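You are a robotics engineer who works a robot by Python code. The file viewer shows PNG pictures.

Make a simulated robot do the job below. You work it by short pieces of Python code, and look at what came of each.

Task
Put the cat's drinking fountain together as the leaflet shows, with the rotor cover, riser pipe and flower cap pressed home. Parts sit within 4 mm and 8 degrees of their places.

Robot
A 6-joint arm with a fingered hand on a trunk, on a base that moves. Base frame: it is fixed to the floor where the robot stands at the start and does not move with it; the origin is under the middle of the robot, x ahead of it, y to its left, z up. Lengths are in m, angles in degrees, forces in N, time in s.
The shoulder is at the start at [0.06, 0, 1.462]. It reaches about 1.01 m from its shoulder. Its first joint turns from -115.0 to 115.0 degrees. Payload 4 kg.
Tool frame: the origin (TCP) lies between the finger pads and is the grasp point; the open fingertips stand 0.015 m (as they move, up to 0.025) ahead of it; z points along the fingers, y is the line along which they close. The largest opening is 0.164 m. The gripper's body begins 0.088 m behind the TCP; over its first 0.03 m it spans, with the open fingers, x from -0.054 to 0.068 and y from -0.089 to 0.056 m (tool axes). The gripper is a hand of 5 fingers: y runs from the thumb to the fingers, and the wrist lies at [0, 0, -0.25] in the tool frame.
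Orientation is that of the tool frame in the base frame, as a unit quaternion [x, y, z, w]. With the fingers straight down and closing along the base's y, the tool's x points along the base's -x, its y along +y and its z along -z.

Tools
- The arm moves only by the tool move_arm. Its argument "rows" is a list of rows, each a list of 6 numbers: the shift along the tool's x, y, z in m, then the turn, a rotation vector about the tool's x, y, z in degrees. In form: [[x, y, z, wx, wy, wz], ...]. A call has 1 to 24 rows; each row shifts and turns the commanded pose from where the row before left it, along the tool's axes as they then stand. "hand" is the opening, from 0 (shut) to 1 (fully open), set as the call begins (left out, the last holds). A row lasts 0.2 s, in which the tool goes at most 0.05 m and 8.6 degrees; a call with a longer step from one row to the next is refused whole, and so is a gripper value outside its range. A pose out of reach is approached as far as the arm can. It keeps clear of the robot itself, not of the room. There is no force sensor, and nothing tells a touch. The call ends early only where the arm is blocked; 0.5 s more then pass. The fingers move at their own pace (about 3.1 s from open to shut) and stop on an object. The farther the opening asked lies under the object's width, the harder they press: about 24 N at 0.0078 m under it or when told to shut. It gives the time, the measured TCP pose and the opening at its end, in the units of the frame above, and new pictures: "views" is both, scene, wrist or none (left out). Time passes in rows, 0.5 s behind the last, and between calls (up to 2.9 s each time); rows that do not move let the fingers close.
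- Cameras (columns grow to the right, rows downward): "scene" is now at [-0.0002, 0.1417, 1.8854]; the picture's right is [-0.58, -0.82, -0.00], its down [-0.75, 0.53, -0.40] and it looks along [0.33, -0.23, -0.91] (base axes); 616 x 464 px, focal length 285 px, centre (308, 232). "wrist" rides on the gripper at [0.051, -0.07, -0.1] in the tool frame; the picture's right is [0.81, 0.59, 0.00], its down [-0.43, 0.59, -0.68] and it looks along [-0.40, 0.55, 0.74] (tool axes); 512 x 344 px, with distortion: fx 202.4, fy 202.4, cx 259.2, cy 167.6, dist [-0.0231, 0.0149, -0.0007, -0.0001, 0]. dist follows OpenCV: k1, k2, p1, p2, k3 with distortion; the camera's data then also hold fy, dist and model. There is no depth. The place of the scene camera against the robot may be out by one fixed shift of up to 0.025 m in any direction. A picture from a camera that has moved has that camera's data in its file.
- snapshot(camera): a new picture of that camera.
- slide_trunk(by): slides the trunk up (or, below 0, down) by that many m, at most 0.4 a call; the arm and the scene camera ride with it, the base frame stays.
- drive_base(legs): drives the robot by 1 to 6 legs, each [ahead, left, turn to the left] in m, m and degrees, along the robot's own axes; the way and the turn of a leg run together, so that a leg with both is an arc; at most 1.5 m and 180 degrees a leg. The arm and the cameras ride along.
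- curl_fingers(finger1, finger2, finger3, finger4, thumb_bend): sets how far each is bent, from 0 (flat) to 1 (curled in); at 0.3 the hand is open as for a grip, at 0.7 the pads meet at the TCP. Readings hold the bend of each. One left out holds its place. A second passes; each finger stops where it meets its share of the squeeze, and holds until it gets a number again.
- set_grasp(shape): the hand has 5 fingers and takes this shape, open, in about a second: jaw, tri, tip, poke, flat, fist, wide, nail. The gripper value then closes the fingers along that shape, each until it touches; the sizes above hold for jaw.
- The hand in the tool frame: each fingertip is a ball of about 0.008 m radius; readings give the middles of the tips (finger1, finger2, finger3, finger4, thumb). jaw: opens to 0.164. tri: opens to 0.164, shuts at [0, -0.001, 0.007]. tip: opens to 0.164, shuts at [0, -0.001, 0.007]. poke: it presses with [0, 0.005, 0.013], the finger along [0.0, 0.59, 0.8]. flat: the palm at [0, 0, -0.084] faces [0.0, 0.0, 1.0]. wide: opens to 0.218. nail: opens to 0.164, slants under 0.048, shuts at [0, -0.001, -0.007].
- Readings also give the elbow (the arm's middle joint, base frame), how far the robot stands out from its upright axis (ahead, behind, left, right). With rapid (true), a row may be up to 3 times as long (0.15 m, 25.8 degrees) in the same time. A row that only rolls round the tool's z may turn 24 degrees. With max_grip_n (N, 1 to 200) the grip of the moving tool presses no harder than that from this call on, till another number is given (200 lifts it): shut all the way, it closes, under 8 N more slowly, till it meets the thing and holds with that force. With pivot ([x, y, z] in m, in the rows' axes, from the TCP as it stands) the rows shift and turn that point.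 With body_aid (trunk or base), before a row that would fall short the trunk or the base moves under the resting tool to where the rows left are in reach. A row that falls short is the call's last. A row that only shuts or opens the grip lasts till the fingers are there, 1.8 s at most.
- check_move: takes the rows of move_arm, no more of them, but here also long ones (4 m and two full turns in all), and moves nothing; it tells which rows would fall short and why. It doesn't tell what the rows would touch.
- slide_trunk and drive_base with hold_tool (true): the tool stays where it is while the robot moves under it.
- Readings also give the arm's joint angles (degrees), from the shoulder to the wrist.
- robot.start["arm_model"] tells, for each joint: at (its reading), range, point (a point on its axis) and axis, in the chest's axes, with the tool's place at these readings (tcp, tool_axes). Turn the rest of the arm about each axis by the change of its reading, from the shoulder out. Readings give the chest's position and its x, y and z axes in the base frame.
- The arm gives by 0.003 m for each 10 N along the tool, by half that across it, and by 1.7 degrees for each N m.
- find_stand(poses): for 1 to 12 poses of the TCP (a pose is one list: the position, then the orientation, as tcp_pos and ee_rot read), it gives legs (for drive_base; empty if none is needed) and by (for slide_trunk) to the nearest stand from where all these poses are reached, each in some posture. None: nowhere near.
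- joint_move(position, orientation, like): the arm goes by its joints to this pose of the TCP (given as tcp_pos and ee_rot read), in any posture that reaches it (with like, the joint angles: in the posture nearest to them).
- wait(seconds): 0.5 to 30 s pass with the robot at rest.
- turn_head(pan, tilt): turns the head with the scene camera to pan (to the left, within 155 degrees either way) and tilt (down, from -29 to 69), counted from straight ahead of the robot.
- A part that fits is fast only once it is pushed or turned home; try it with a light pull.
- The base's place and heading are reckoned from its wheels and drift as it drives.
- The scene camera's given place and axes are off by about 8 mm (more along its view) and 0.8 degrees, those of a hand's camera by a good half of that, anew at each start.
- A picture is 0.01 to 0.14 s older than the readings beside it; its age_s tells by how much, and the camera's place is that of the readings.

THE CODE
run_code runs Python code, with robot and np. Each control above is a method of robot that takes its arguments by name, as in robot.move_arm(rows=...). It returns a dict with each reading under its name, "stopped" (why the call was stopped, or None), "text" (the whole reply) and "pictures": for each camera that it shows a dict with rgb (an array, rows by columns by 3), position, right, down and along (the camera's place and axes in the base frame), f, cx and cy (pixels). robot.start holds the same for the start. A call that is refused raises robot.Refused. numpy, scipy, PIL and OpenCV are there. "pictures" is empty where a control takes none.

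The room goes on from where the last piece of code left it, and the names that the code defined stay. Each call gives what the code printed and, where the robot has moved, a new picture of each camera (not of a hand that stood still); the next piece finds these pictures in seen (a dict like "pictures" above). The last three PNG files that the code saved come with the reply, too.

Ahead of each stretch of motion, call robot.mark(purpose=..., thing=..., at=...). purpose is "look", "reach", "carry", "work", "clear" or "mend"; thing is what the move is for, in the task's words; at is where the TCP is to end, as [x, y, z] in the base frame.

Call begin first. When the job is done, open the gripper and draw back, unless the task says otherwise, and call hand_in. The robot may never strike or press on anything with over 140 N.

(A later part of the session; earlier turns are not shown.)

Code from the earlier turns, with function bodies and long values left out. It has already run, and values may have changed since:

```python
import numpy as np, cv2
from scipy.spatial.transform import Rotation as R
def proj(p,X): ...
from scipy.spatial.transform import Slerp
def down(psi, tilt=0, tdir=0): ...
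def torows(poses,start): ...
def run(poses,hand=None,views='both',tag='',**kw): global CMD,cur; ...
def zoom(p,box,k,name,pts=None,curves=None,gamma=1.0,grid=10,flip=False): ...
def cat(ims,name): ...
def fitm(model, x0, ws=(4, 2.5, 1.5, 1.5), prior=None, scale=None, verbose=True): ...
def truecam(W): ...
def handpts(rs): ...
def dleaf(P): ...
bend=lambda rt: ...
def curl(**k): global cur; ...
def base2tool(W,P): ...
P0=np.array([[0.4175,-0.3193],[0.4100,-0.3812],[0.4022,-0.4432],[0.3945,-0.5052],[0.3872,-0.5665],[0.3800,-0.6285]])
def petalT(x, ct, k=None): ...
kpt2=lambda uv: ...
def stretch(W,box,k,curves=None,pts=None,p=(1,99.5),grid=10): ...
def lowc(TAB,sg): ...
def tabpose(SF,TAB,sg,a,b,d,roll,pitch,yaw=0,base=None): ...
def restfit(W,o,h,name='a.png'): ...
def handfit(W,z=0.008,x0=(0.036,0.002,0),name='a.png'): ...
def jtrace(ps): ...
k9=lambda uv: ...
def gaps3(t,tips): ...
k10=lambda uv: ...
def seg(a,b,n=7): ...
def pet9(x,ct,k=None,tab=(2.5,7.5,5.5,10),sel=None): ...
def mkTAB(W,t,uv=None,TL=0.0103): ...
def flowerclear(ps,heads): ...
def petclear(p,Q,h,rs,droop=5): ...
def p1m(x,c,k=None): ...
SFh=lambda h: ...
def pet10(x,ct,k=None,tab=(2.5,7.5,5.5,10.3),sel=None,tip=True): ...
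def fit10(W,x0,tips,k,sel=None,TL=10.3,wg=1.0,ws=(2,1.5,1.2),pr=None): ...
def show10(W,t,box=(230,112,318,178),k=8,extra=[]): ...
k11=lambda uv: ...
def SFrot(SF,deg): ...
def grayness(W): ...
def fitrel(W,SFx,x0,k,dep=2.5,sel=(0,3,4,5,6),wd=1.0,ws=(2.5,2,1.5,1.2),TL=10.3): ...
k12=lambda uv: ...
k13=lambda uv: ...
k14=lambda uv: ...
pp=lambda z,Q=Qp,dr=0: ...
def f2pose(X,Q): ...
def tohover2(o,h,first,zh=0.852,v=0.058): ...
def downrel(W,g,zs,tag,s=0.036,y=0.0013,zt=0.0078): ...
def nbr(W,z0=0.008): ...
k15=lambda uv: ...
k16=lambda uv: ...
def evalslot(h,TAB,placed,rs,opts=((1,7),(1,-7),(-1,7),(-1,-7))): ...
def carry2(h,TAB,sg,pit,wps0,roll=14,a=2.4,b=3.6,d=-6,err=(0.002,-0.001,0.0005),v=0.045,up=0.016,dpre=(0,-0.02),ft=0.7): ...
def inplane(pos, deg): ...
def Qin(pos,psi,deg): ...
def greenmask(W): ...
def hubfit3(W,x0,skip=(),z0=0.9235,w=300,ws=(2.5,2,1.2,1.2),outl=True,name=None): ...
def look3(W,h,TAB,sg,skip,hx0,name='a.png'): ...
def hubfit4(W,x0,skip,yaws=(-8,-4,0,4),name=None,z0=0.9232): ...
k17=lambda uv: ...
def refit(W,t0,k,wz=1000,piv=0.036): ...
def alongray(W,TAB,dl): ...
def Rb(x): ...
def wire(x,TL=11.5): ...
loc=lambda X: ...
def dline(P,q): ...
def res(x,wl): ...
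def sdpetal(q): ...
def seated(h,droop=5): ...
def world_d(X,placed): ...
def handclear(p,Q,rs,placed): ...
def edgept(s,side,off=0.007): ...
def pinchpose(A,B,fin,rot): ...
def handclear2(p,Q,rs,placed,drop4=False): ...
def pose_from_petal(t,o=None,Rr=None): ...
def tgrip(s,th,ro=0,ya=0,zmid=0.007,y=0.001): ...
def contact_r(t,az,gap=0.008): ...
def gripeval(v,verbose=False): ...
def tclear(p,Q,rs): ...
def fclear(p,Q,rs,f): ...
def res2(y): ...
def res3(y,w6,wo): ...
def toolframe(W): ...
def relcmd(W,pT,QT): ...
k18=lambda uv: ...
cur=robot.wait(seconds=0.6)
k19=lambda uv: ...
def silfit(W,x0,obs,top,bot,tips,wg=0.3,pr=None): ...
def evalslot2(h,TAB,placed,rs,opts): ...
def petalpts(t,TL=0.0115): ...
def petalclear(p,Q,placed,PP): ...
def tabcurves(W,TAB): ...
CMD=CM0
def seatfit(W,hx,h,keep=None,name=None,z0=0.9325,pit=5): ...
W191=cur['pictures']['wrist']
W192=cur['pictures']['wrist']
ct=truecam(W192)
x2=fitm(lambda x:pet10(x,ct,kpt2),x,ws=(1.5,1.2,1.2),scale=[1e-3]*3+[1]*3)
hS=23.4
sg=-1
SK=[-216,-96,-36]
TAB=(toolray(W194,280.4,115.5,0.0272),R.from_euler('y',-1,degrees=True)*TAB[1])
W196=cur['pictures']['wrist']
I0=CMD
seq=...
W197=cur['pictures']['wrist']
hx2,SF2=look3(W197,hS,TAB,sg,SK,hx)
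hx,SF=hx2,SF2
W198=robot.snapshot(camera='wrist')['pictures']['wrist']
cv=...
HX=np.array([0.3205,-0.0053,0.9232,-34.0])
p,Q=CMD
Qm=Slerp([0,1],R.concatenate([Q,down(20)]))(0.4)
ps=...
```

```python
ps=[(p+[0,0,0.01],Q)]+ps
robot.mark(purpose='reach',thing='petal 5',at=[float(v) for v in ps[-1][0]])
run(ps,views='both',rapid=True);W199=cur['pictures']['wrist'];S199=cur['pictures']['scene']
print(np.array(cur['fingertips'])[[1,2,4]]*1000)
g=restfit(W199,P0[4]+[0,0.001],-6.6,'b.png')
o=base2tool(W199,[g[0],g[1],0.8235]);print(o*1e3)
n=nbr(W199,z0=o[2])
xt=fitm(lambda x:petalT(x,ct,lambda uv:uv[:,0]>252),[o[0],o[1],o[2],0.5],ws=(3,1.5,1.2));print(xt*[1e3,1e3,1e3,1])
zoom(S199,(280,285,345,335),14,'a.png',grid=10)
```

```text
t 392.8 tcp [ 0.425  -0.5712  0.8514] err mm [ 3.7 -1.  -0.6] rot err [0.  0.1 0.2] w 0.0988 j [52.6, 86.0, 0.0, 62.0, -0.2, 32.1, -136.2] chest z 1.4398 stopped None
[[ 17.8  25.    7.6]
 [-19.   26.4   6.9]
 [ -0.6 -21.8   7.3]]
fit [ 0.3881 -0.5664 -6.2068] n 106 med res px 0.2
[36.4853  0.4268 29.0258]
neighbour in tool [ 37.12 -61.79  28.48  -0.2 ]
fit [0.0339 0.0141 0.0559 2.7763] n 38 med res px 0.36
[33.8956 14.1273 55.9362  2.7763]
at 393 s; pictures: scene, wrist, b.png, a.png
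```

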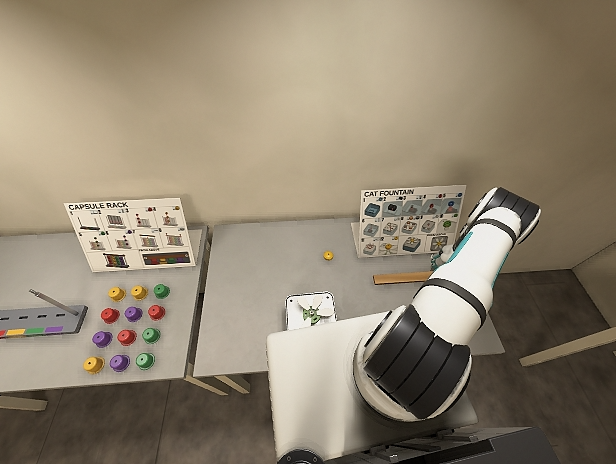

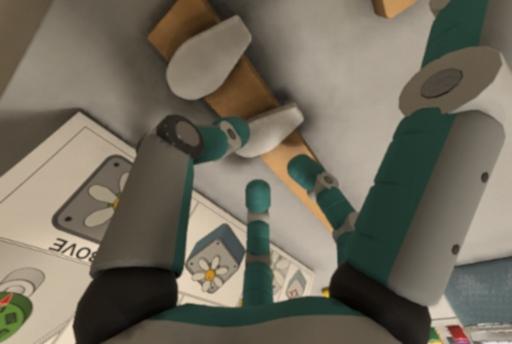

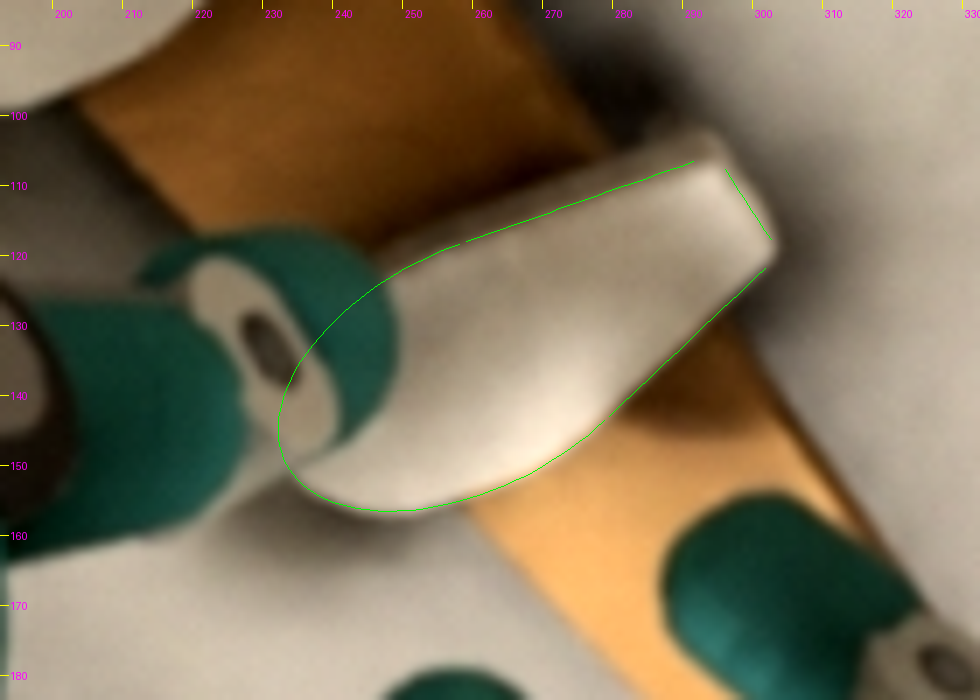

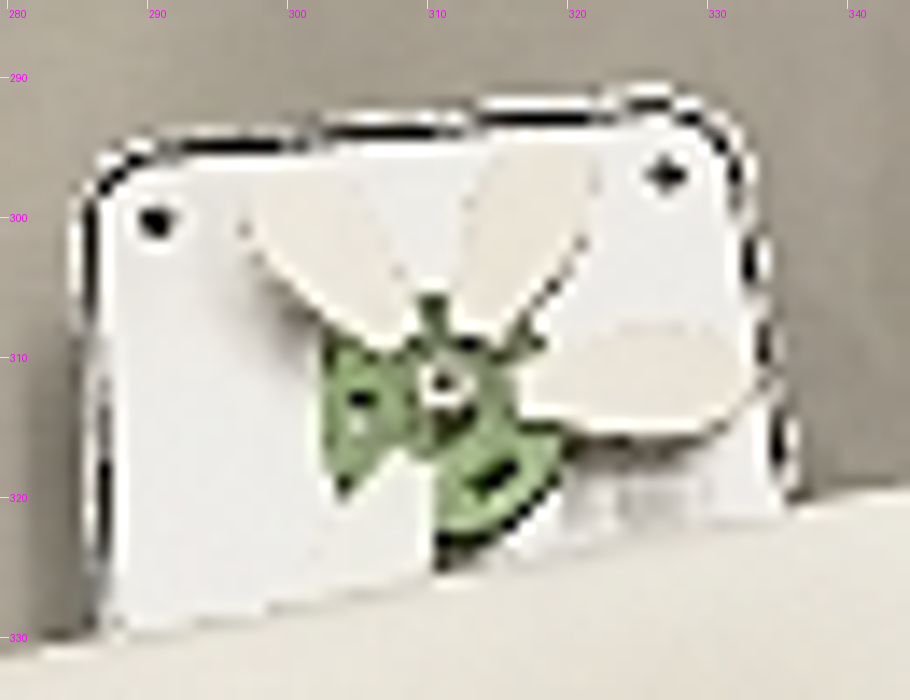

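```python
p,Q=CMD;d=Q.apply([0.0366-0.0355,0.0003-0.0022,0.0286-0.0068]);Q2=down(-6.3)
ps=[(p+d*[f1,f1,f2],Q2) for f1,f2 in((0.8,0.4),(1,0.78),(1,0.95),(1,1))]
P_,Rr_=handpts([0.118,0.031,0.032,0.09,0.027]);pe,Qe=ps[-1]
print('leaflet clearance',np.round((dleaf(pe+[0.004,0,0]+Qe.apply(P_))-Rr_).min()*1000,1))
robot.mark(purpose='reach',thing='petal 5',at=[float(v) for v in ps[-1][0]])
curl(thumb_bend=bend(0.028))
run(ps,views='wrist',tag='petal5 down',max_grip_n=12);W200=cur['pictures']['wrist']
print(np.array(cur['fingertips'])[[1,2,4]]*1000)
n=nbr(W200,0.007)
t=handfit(W200,n[2],x0=(0.035,0.002,0));print(t*[1e3,1e3,1e3,1,1,1])
```

```text
leaflet clearance 28.4
t 393.8 bend [0.0, 0.59, 0.58, 0.3, 0.6] tips r [117.8  30.7  32.5  89.7  27.9] z [-10.4   7.6   6.9   7.2   6.6]
t 395.0 tcp [ 0.425  -0.5721  0.8296] err mm [ 5.  -0.2 -0.6] rot err [ 0.1  0.1 -0.1] w 0.0982 j [52.8, 90.0, 0.0, 57.6, -0.1, 32.6, -136.5] chest z 1.4398 stopped None
[[ 17.8  25.    7.6]
 [-19.   26.4   6.9]
 [ -0.4 -27.9   6.6]]
neighbour in tool [ 36.25 -60.07   6.95  -0.29]
fit [0.0355 0.0021 0.1979] n 70 med res px 0.22
[35.5129  2.1166  6.9463  0.1979  0.      0.    ]
at 395 s; pictures: scene, wrist, a.png
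```

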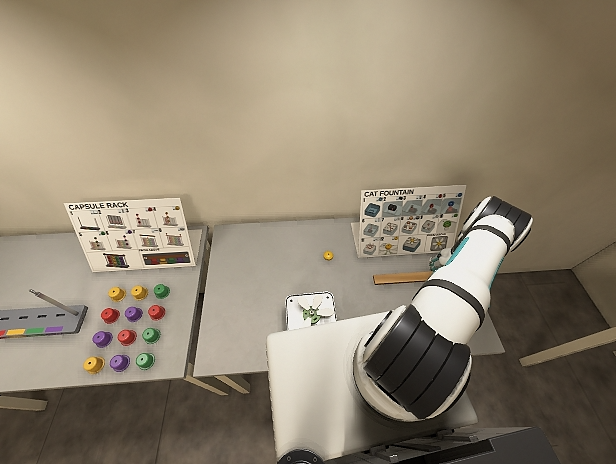

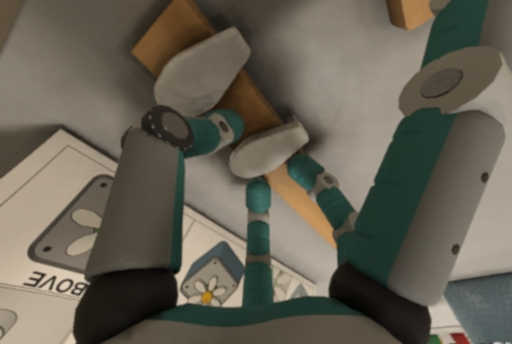

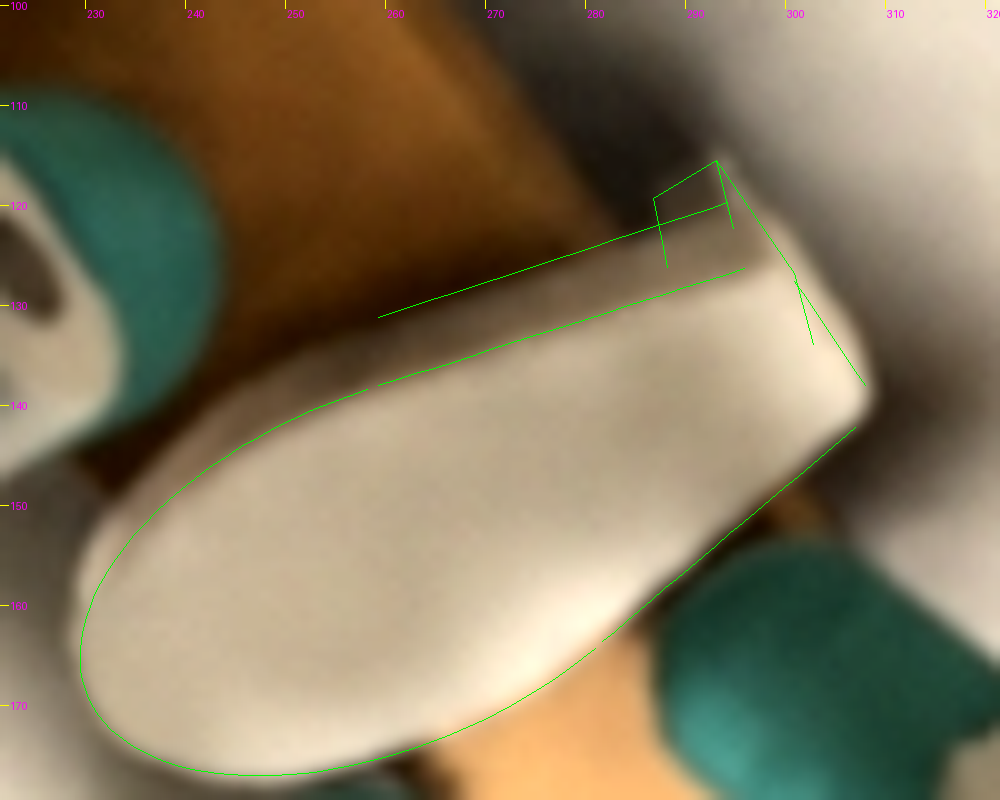

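```python
curl(finger2=bend(0.018),finger3=bend(0.020),thumb_bend=bend(0.015))
W201=robot.snapshot(camera='wrist')['pictures']['wrist']
print(np.array(cur['fingertips'])[[1,2,4]]*1000,cur['tcp_pos'])
n=nbr(W201,0.007)
t=handfit(W201,n[2],x0=(0.035,0.002,0));print(t*[1e3,1e3,1e3,1,1,1],gaps3(t,cur['fingertips']))
cat([stretch(W,(222,100,322,185),8,grid=5) for W in (W191,W201)],'b.png')
```

```text
t 395.9 bend [0.0, 0.6, 0.59, 0.3, 0.63] tips r [117.8  28.1  31.   89.7  23.8] z [-10.4   7.5   6.8   7.2   7.4]
[[ 16.5  22.8   7.5]
 [-17.4  25.6   6.8]
 [  0.  -23.8   7.4]] [0.4251, -0.5727, 0.8302]
neighbour in tool [ 36.5  -59.94   7.83  -0.39]
fit [0.0359 0.0023 0.2279] n 70 med res px 0.2
[35.9219  2.33    7.8283  0.2279  0.      0.    ] (array([ 8.2739, 11.8988, 10.999 ]), array([0.3283, 1.0283, 0.4283]))
at 396 s; pictures: scene, wrist, a.png, b.png
```

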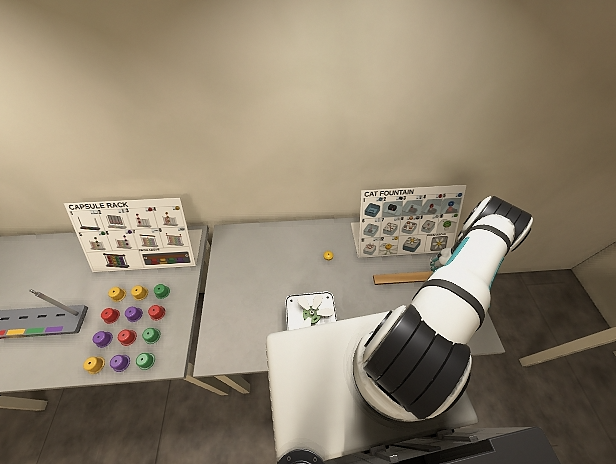

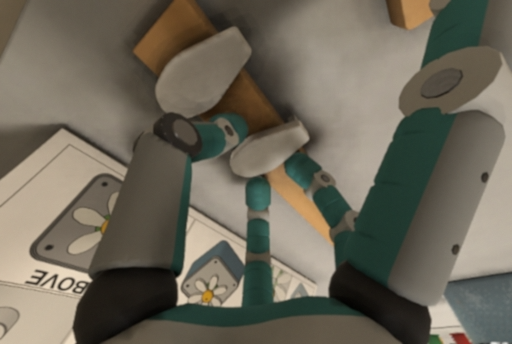

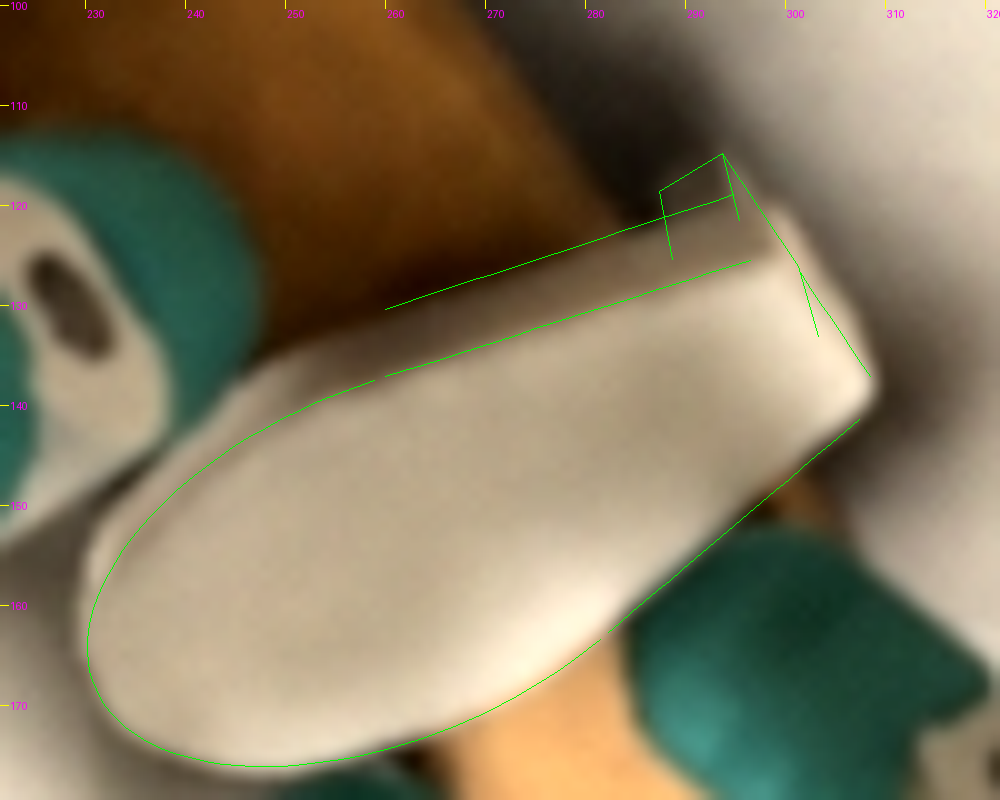

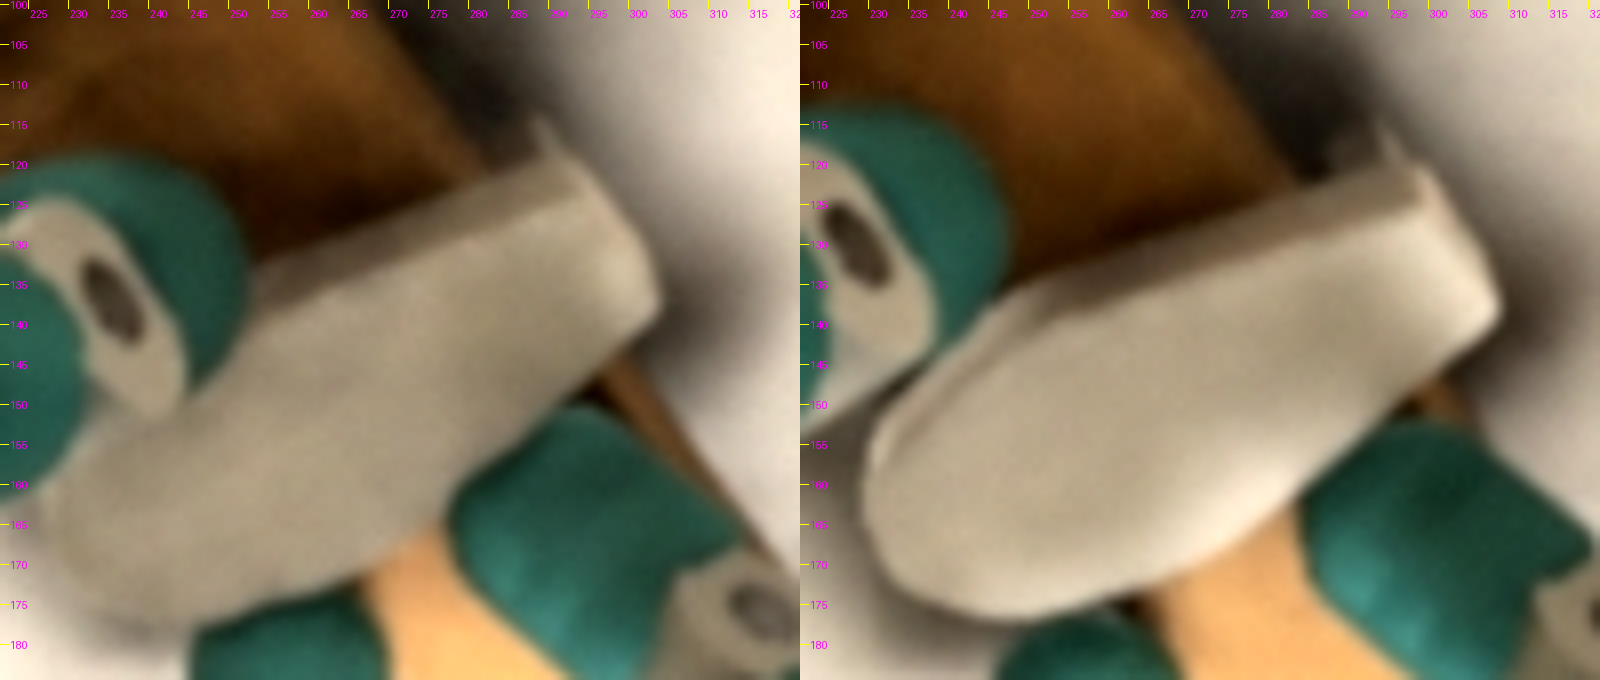

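```python
curl(finger2=bend(0.018),finger3=bend(0.020),thumb_bend=bend(0.015))
W202=robot.snapshot(camera='wrist')['pictures']['wrist']
print(np.array(cur['fingertips'])[[1,2,4]]*1000,cur['tcp_pos'])
n=nbr(W202,0.007)
t=handfit(W202,n[2],x0=(0.035,0.002,0));print(t*[1e3,1e3,1e3,1,1,1],gaps3(t,cur['fingertips']))
cat([stretch(W,(222,100,322,185),8,grid=5) for W in (W191,W202)],'b.png')
```

```text
t 397.2 bend [0.0, 0.61, 0.61, 0.3, 0.65] tips r [117.8  26.1  25.   89.7  20.4] z [-10.4   7.1   7.7   7.2   7.7]
[[ 15.7  20.9   7.1]
 [-15.3  19.8   7.7]
 [  0.5 -20.4   7.7]] [0.4245, -0.5721, 0.8312]
neighbour in tool [ 37.02 -60.27   8.17  -0.27]
fit [ 0.0356  0.0009 -0.1298] n 67 med res px 0.25
[35.6304  0.8764  8.1655 -0.1298  0.      0.    ] (array([7.628 , 6.6912, 6.3773]), array([1.0655, 0.4655, 0.4655]))
at 397 s; pictures: scene, wrist, a.png, b.png
```

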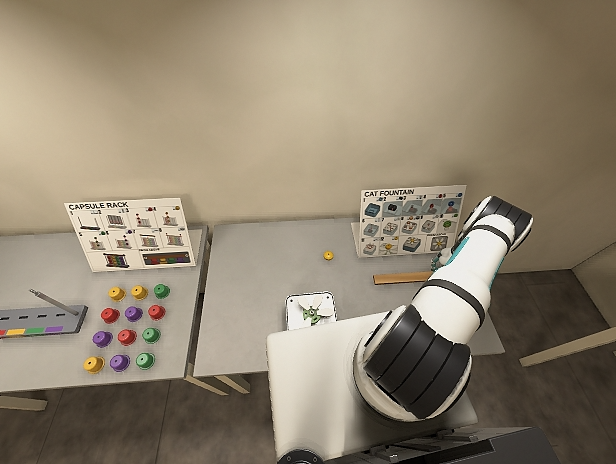

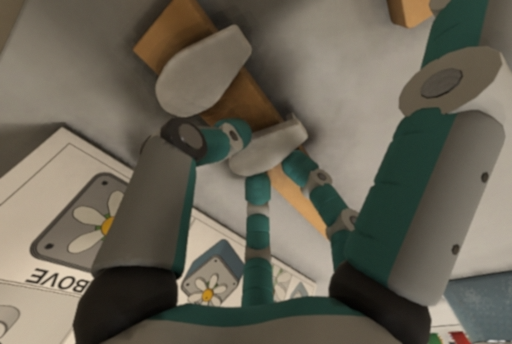

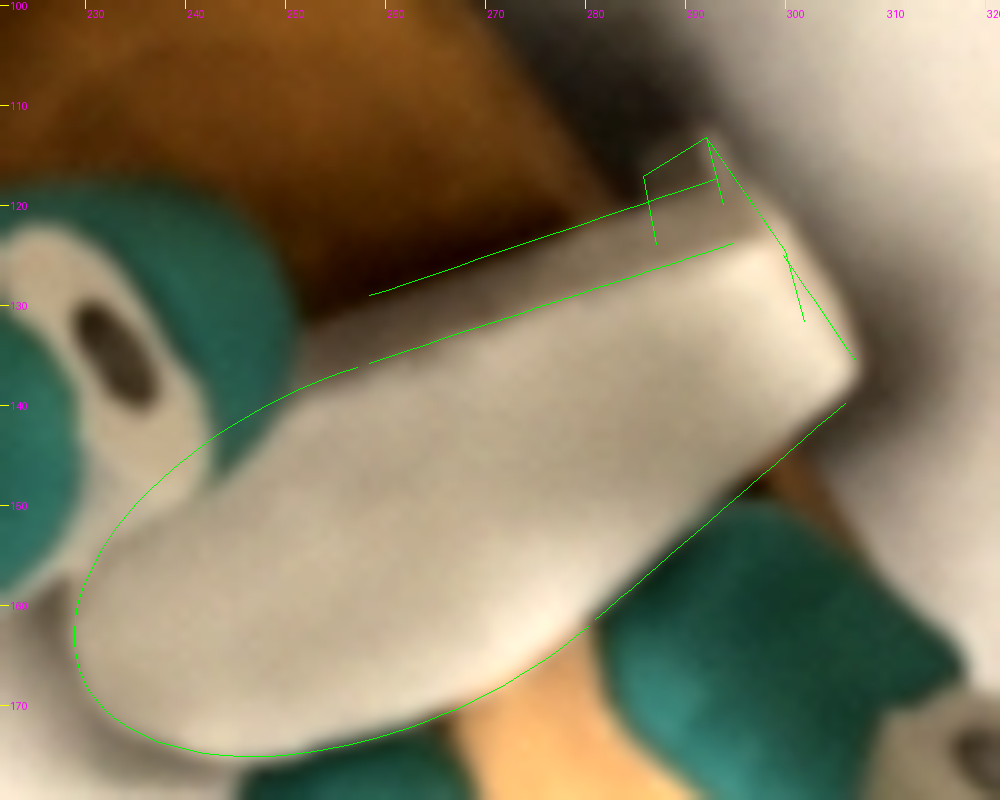

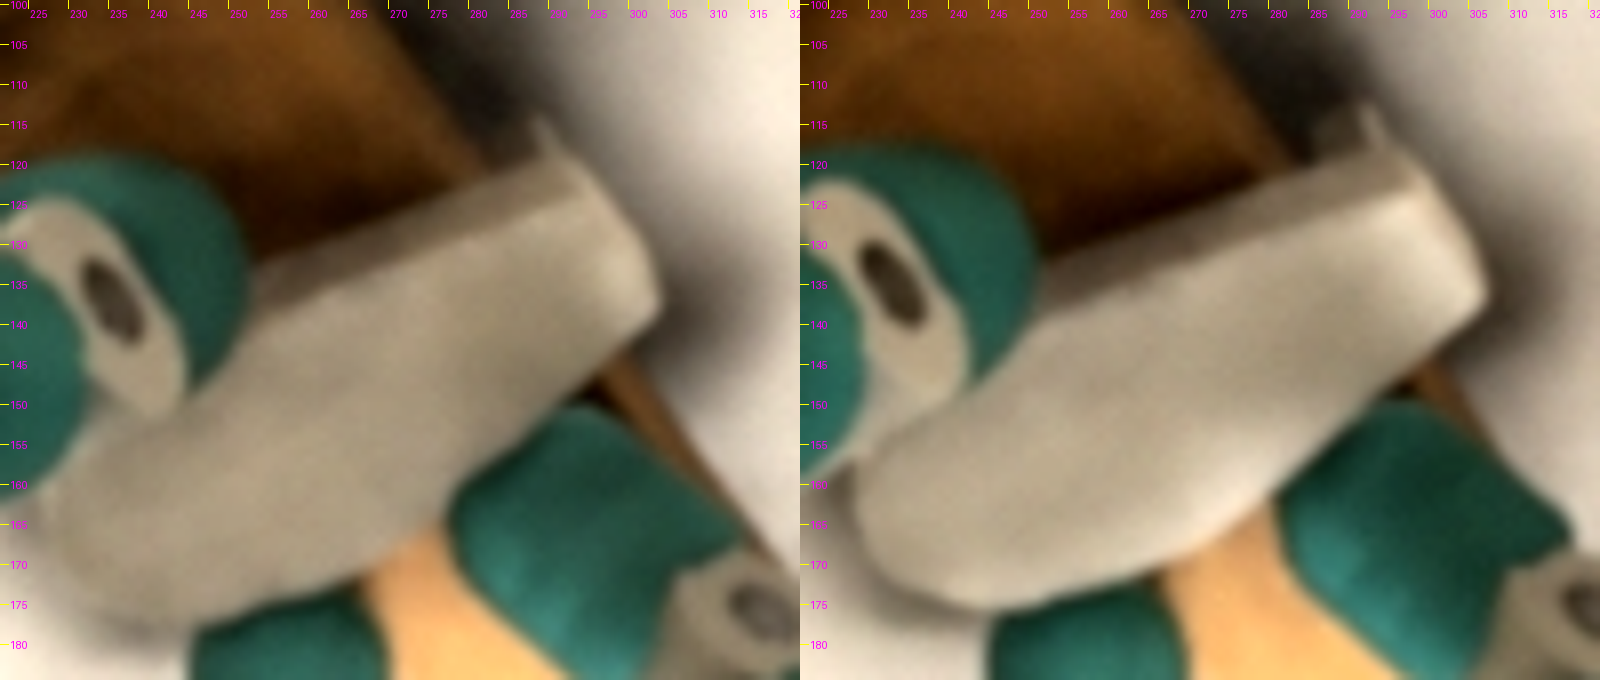

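```python
p,Q=CMD
ps=[(p-[0,0,0.002],Q),(p-[0,0,0.003],Q),(p-[0,0,0.003],Q),(p+[0,0,0.002],Q),(p+[0,0,0.009],Q),(p+[-0.001,0.001,0.019],Q),(p+[-0.003,0.004,0.030],Q)]
robot.mark(purpose='carry',thing='petal 5',at=[float(v) for v in ps[-1][0]])
run(ps,views='wrist',tag='petal5 lift',max_grip_n=9);W203=cur['pictures']['wrist']
print(np.array(cur['fingertips'])[[1,2,4]]*1000,cur['tcp_pos'])
cat([stretch(W,(222,100,322,185),8,grid=5) for W in (W192,W203)],'b.png')
```

```text
t 399.2 tcp [ 0.4209 -0.5675  0.8597] err mm [ 3.9  0.4 -0.5] rot err [0.  0.2 0.1] w 0.0996 j [52.8, 84.1, 0.0, 64.9, -0.2, 31.1, -136.4] chest z 1.4393 stopped None
[[ 16.6  24.2   8.4]
 [-14.9  22.8   9.2]
 [  0.8 -15.8   5.6]] [0.4209, -0.5675, 0.8597]
at 399 s; pictures: scene, wrist, b.png
```

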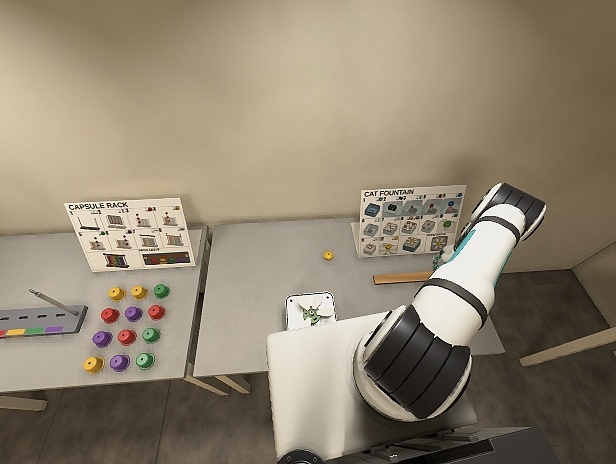

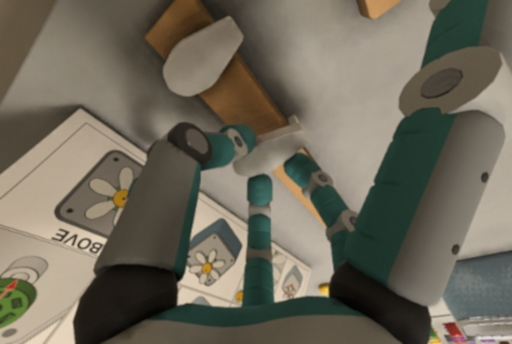

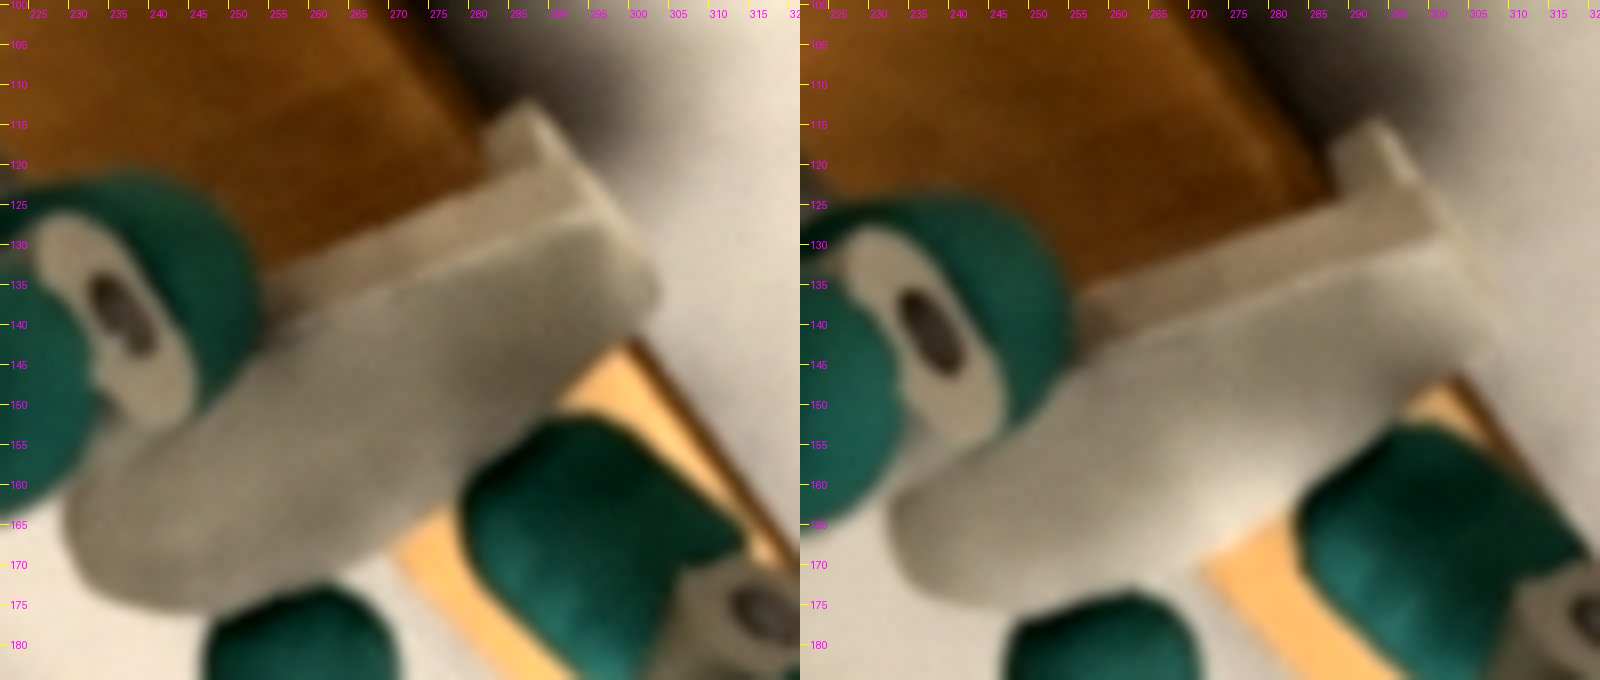

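```python
tips=cur['fingertips'];ct=truecam(W203)
obs=[((0,-6.8,0),(301.3,129.3)),((0,-6.8,-8),(298.6,121.6)),((2.5,-5.5,-18.6),(293.5,113.9)),((7.5,-5.5,-18.6),(287.0,117.9))]
top=[(262,141.5),(272,138.2),(282,135),(232.3,163.5),(237,173),(246,175.7),(272,169.8),(298,149.5)]
bot=[(260,134.8),(270,131.1),(280,127.7)]
t0=np.array([0.036,0.004,0.0085,1,0,10])
x=silfit(W203,t0,obs,top,bot,tips,wg=0.5)
x2=fitm(lambda x:pet10(x,ct,kpt2),x,ws=(1.5,1.2,1.2),scale=[1e-3]*3+[1]*3)
print(np.round(x2*[1e3,1e3,1e3,1,1,1],1),gaps3(x2,tips))
cat([stretch(W203,(222,100,322,185),8,grid=5,curves=[proj(ct,P) for _,P,_,_ in pet10(q,ct)]) for q in (x,x2)],'a.png')
tH=(x+x2)/2
TAB=mkTAB(W203,tH,(287.0,117.9),TL=0.0105)
I0=(np.zeros(3),R.identity());rs=[0.118,0.029,0.027,0.09,0.016]
evalslot2(86,TAB,[-34,26,146,-94],rs,[(-1,-7),(-1,5)])
evalslot2(-154,TAB,[-34,26,146,-94],rs,[(-1,-7),(-1,6),(1,6)])
```

```text
[34.9  5.6  8.8  0.2  1.5  8.9] [[7.5, 5.9, 6.6], [3.7, 3.6, 0.7]] [-0.2 -0.1  0.  -0.5 -0.2  0.6  0.1  0.3  0.3  0.3  0.3  0.4  0.3  0.3
  0.5  1.1  0.8  0.4  0.4  0.4 -0.4 -0. ]
fit [0.0352 0.0057 0.0093 0.2739 0.5228 8.7756] n 94 med res px 0.28
[35.2  5.7  9.3  0.3  0.5  8.8] (array([7.3037, 5.675 , 6.7338]), array([3.8422, 3.1485, 0.6645]))
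L model [27.9 -2.7 26.6] seen [28.  -2.9 26.6]
86 -1 -7 [[137, 164, 20, -320], [137, 165, 21, -321], [130, 135, 7, -290], [125, 43, 6, -196]]
     {'pipe': (22.8, 2), 'hub': (13.3, 2), 'lid': (48.0, 2), -34: (24.7, 1), 26: (19.1, 5), 146: (4.5, 2), -94: (25.6, 1)}
     {'pipe': (21.5, 2), 'hub': (9.5, 2), 'lid': (38.0, 5), -34: (18.2, 1), 26: (8.4, 5), 146: (3.8, 2), -94: (26.9, 1)}
86 -1 5 [[133, 32, -10, -174], [132, 29, -11, -171], [129, -31, -2, -118], [125, 43, 6, -196]]
     {'pipe': (26.6, 2), 'hub': (13.3, 2), 'lid': (38.8, 3), -34: (35.8, 1), 26: (17.6, 5), 146: (4.1, 2), -94: (36.0, 1)}
     {'pipe': (21.5, 2), 'hub': (9.5, 2), 'lid': (38.0, 5), -34: (18.2, 1), 26: (8.4, 5), 146: (3.8, 2), -94: (26.9, 1)}
-154 -1 -7 [[137, -33, -4, 110], [136, -28, -5, 104], [139, 16, -14, 69], [140, 24, -22, 69]]
     {'pipe': (22.8, 2), 'hub': (13.3, 2), 'lid': (48.0, 2), -34: (24.9, 2), 26: (25.6, 1), 146: (19.1, 5), -94: (4.5, 2)}
     {'pipe': (21.5, 2), 'hub': (9.5, 2), 'lid': (37.4, 5), -34: (26.0, 2), 26: (26.9, 1), 146: (8.4, 5), -94: (3.8, 2)}
-154 -1 6 [[144, -11, -26, 87], [143, -11, -27, 86], [141, 9, -23, 77], [140, 24, -22, 69]]
     {'pipe': (27.0, 2), 'hub': (13.3, 2), 'lid': (42.6, 3), -34: (30.2, 2), 26: (37.0, 1), 146: (17.5, 5), -94: (4.1, 2)}
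     {'pipe': (21.5, 2), 'hub': (9.5, 2), 'lid': (37.4, 5), -34: (26.0, 2), 26: (26.9, 1), 146: (8.4, 5), -94: (3.8, 2)}
-154 1 6 [[141, 49, -30, 64], [139, 49, -30, 65], [140, 34, -24, 66], [140, 24, -22, 70]]
     {'pipe': (22.9, 2), 'hub': (18.3, 2), 'lid': (35.5, 5), -34: (32.9, 2), 26: (35.2, 1), 146: (6.8, 5), -94: (14.7, 2)}
     {'pipe': (21.4, 2), 'hub': (9.5, 2), 'lid': (37.3, 5), -34: (26.0, 2), 26: (27.1, 1), 146: (8.4, 5), -94: (3.9, 2)}
at 399 s; pictures: a.png
```

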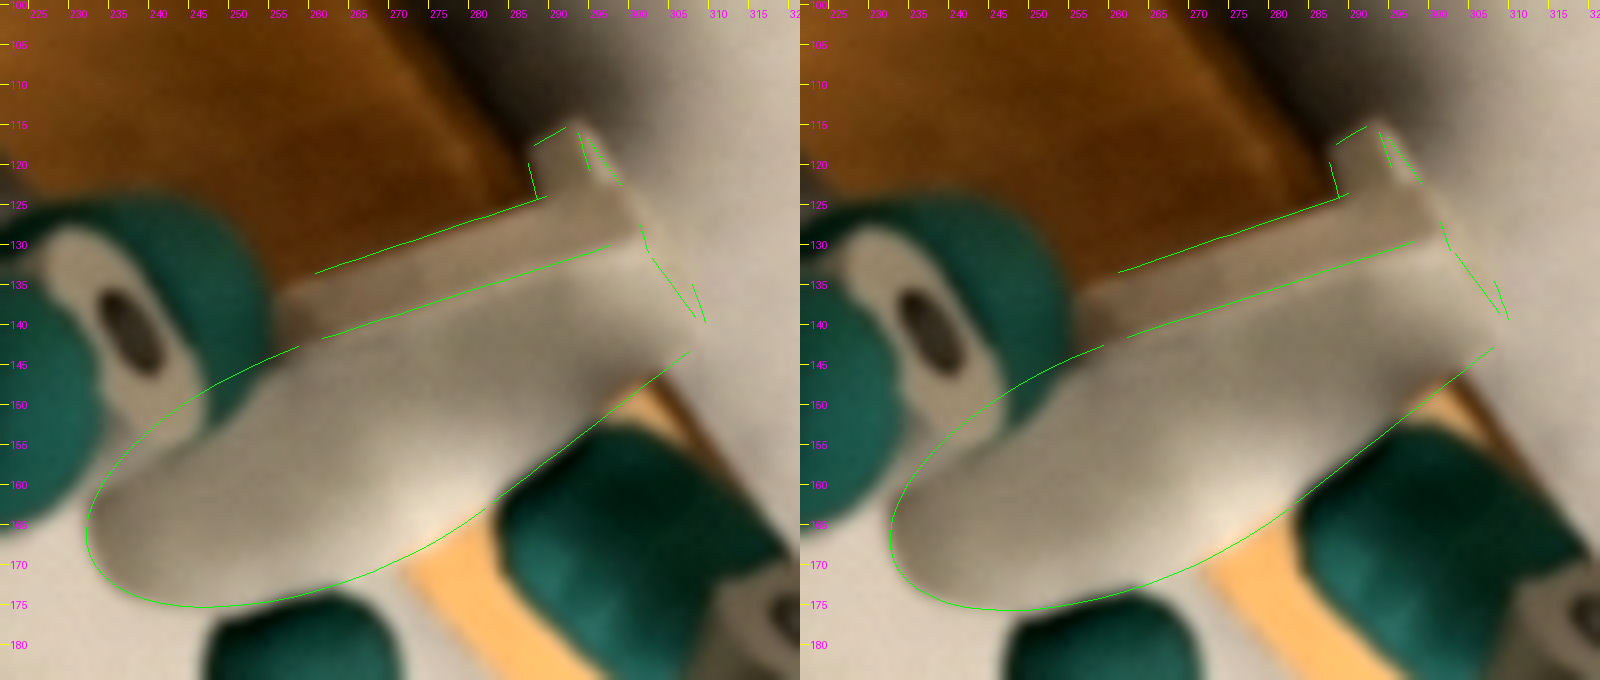

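```python
hS=-154;sg=-1;PL=[-34,26,146,-94]
wps0=[(np.array([0.402,-0.50,0.878]),down(-18)),(np.array([0.365,-0.33,0.92]),down(-68)),(np.array([0.315,-0.16,0.968]),down(-122))]
ps=carry2(hS,TAB,sg,4.5,wps0,roll=13,a=1.8,b=3,d=-6,up=0.011,dpre=(0.002,-0.025),ft=0.8,v=0.048,err=(0.0015,-0.0005,0))
print(len(ps),jtrace(ps));print(np.round([q[0] for q in ps],3))
print([np.round(q[0]+q[1].apply(lowc(TAB,sg)),3).tolist() for q in ps[-9:]])
for p_,Q_ in ps[-9:]: print(handclear2(p_,Q_,rs,PL))
P_,Rr_=handpts(rs);print([int((dleaf(p_+Q_.apply(P_))-Rr_).min()*1000) for p_,Q_ in ps[:10]])
print(robot.check_move(rows=torows(ps,CMD)[:24])['text'][:300])
```

```text
22 [[72, 0, 27, -132], [84, 0, 21, -122], [90, 0, 17, -113], [96, 0, 14, -103], [101, 0, 11, -93], [106, 0, 8, -83], [111, 0, 6, -73], [115, 1, 3, -63], [119, 8, 0, -59], [123, -1, -2, -40], [127, 0, -4, -29], [130, 0, -6, -18], [134, 0, -8, -6], [136, 0, -10, 6], [139, -1, -12, 20], [142, -6, -15, 39], [143, -10, -18, 56], [145, -11, -21, 71], [145, -12, -22, 80], [144, -12, -23, 85], [144, -12, -24, 88], [144, -12, -24, 88]]
[[ 0.412 -0.546  0.866]
 [ 0.402 -0.502  0.877]
 [ 0.396 -0.473  0.885]
 [ 0.39  -0.445  0.892]
 [ 0.384 -0.418  0.898]
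 [ 0.378 -0.39   0.905]
 [ 0.372 -0.363  0.912]
 [ 0.366 -0.335  0.919]
 [ 0.359 -0.309  0.926]
 [ 0.351 -0.284  0.933]
 [ 0.344 -0.258  0.94 ]
 [ 0.336 -0.233  0.947]
 [ 0.329 -0.207  0.955]
 [ 0.321 -0.182  0.962]
 [ 0.313 -0.155  0.968]
 [ 0.301 -0.121  0.968]
 [ 0.288 -0.086  0.968]
 [ 0.277 -0.057  0.967]
 [ 0.273 -0.04   0.965]
 [ 0.273 -0.031  0.963]
 [ 0.272 -0.025  0.96 ]
 [ 0.272 -0.024  0.956]]
[[0.341, -0.16, 0.934], [0.335, -0.136, 0.94], [0.325, -0.104, 0.94], [0.314, -0.073, 0.94], [0.305, -0.046, 0.94], [0.302, -0.031, 0.938], [0.302, -0.023, 0.935], [0.302, -0.018, 0.933], [0.301, -0.017, 0.929]]
{'pipe': (54.6, 1), 'hub': (50.1, 1), 'lid': (73.1, 1), -34: (41.5, 1), 26: (63.9, 1), 146: (72.7, 1), -94: (35.5, 1)}
{'pipe': (43.8, 1), 'hub': (48.7, 1), 'lid': (80.8, 5), -34: (40.2, 1), 26: (51.0, 1), 146: (64.4, 1), -94: (41.8, 1)}
{'pipe': (37.0, 1), 'hub': (49.8, 1), 'lid': (64.2, 5), -34: (41.3, 1), 26: (42.0, 1), 146: (56.0, 1), -94: (43.8, 5)}
{'pipe': (42.3, 1), 'hub': (52.1, 1), 'lid': (60.4, 2), -34: (48.6, 1), 26: (44.1, 1), 146: (55.3, 1), -94: (28.4, 2)}
{'pipe': (51.5, 2), 'hub': (42.2, 2), 'lid': (58.4, 3), -34: (49.9, 2), 26: (47.5, 1), 146: (51.0, 5), -94: (24.4, 2)}
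{'pipe': (39.0, 2), 'hub': (33.0, 2), 'lid': (56.8, 3), -34: (42.7, 2), 26: (48.8, 1), 146: (37.8, 5), -94: (21.0, 2)}
{'pipe': (31.7, 2), 'hub': (27.5, 2), 'lid': (56.2, 3), -34: (37.4, 2), 26: (48.6, 1), 146: (29.8, 5), -94: (18.2, 2)}
{'pipe': (27.5, 2), 'hub': (24.1, 2), 'lid': (56.0, 3), -34: (34.5, 2), 26: (48.1, 1), 146: (25.0, 5), -94: (16.4, 2)}
{'pipe': (25.3, 2), 'hub': (20.0, 2), 'lid': (52.7, 3), -34: (32.1, 2), 26: (44.9, 1), 146: (21.1, 5), -94: (12.7, 2)}
[60, 82, 99, 117, 136, 156, 170, 181, 193, 207]
every row is in reach
fingertips at the last pose, as now bent (base frame): [[0.359, 0.055, 0.975], [0.299, -0.038, 0.946], [0.271, -0.051, 0.943], [0.185, -0.036, 0.946], [0.268, -0.01, 0.951]]
at 399 s; pictures: scene, wrist
```

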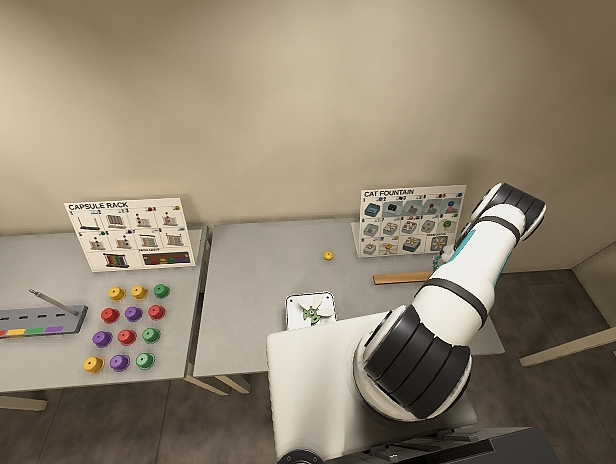

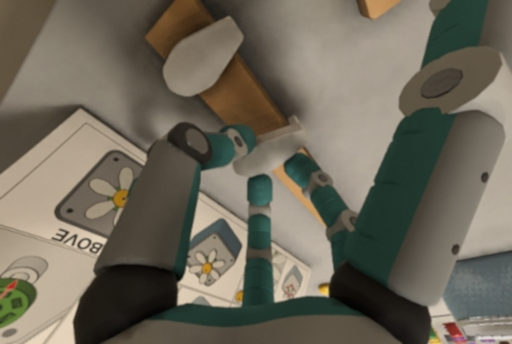

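```python
robot.mark(purpose='carry',thing='petal 5',at=[float(v) for v in ps[-1][0]])
run(ps,views='wrist',tag='petal5 carry');W204=cur['pictures']['wrist']
print(np.array(cur['fingertips'])[[1,2,4]]*1000)
cat([stretch(W,(222,100,322,185),8,grid=5,curves=[proj(ct,P) for _,P,_,_ in pet10(x2,ct)]) for W in (W203,W204)],'b.png')
SK=[-214,-94,-34,26]
hx,SF=look3(W204,hS,TAB,sg,SK,HX)
hubfit3(W204,hx,skip=SK,name='c.png')
```

```text
t 404.6 tcp [ 0.2763 -0.0243  0.956 ] err mm [ 4.1 -0.3 -0.3] rot err [0.2 0.1 0.2] w 0.0996 j [-11.3, 57.4, 0.0, 143.1, -13.2, -23.3, 87.6] chest z 1.4392 stopped None
[[ 16.6  24.2   8.4]
 [-14.9  22.8   9.2]
 [  0.8 -15.8   5.6]]
fit [  0.32    -0.005    0.924  -35.2103] n 32 med res px 0.14
hub [  0.32    -0.005    0.924  -35.2103] state {'a': 3.87, 'b': 1.66, 'd': -4.5, 'pitch': 4.54, 'roll': 13.16, 'yaw': -1.58}
fit [  0.3211  -0.0053   0.923  -32.6651] n 31 med res px 0.2
at 405 s; pictures: scene, wrist, b.png, a.png, c.png
```

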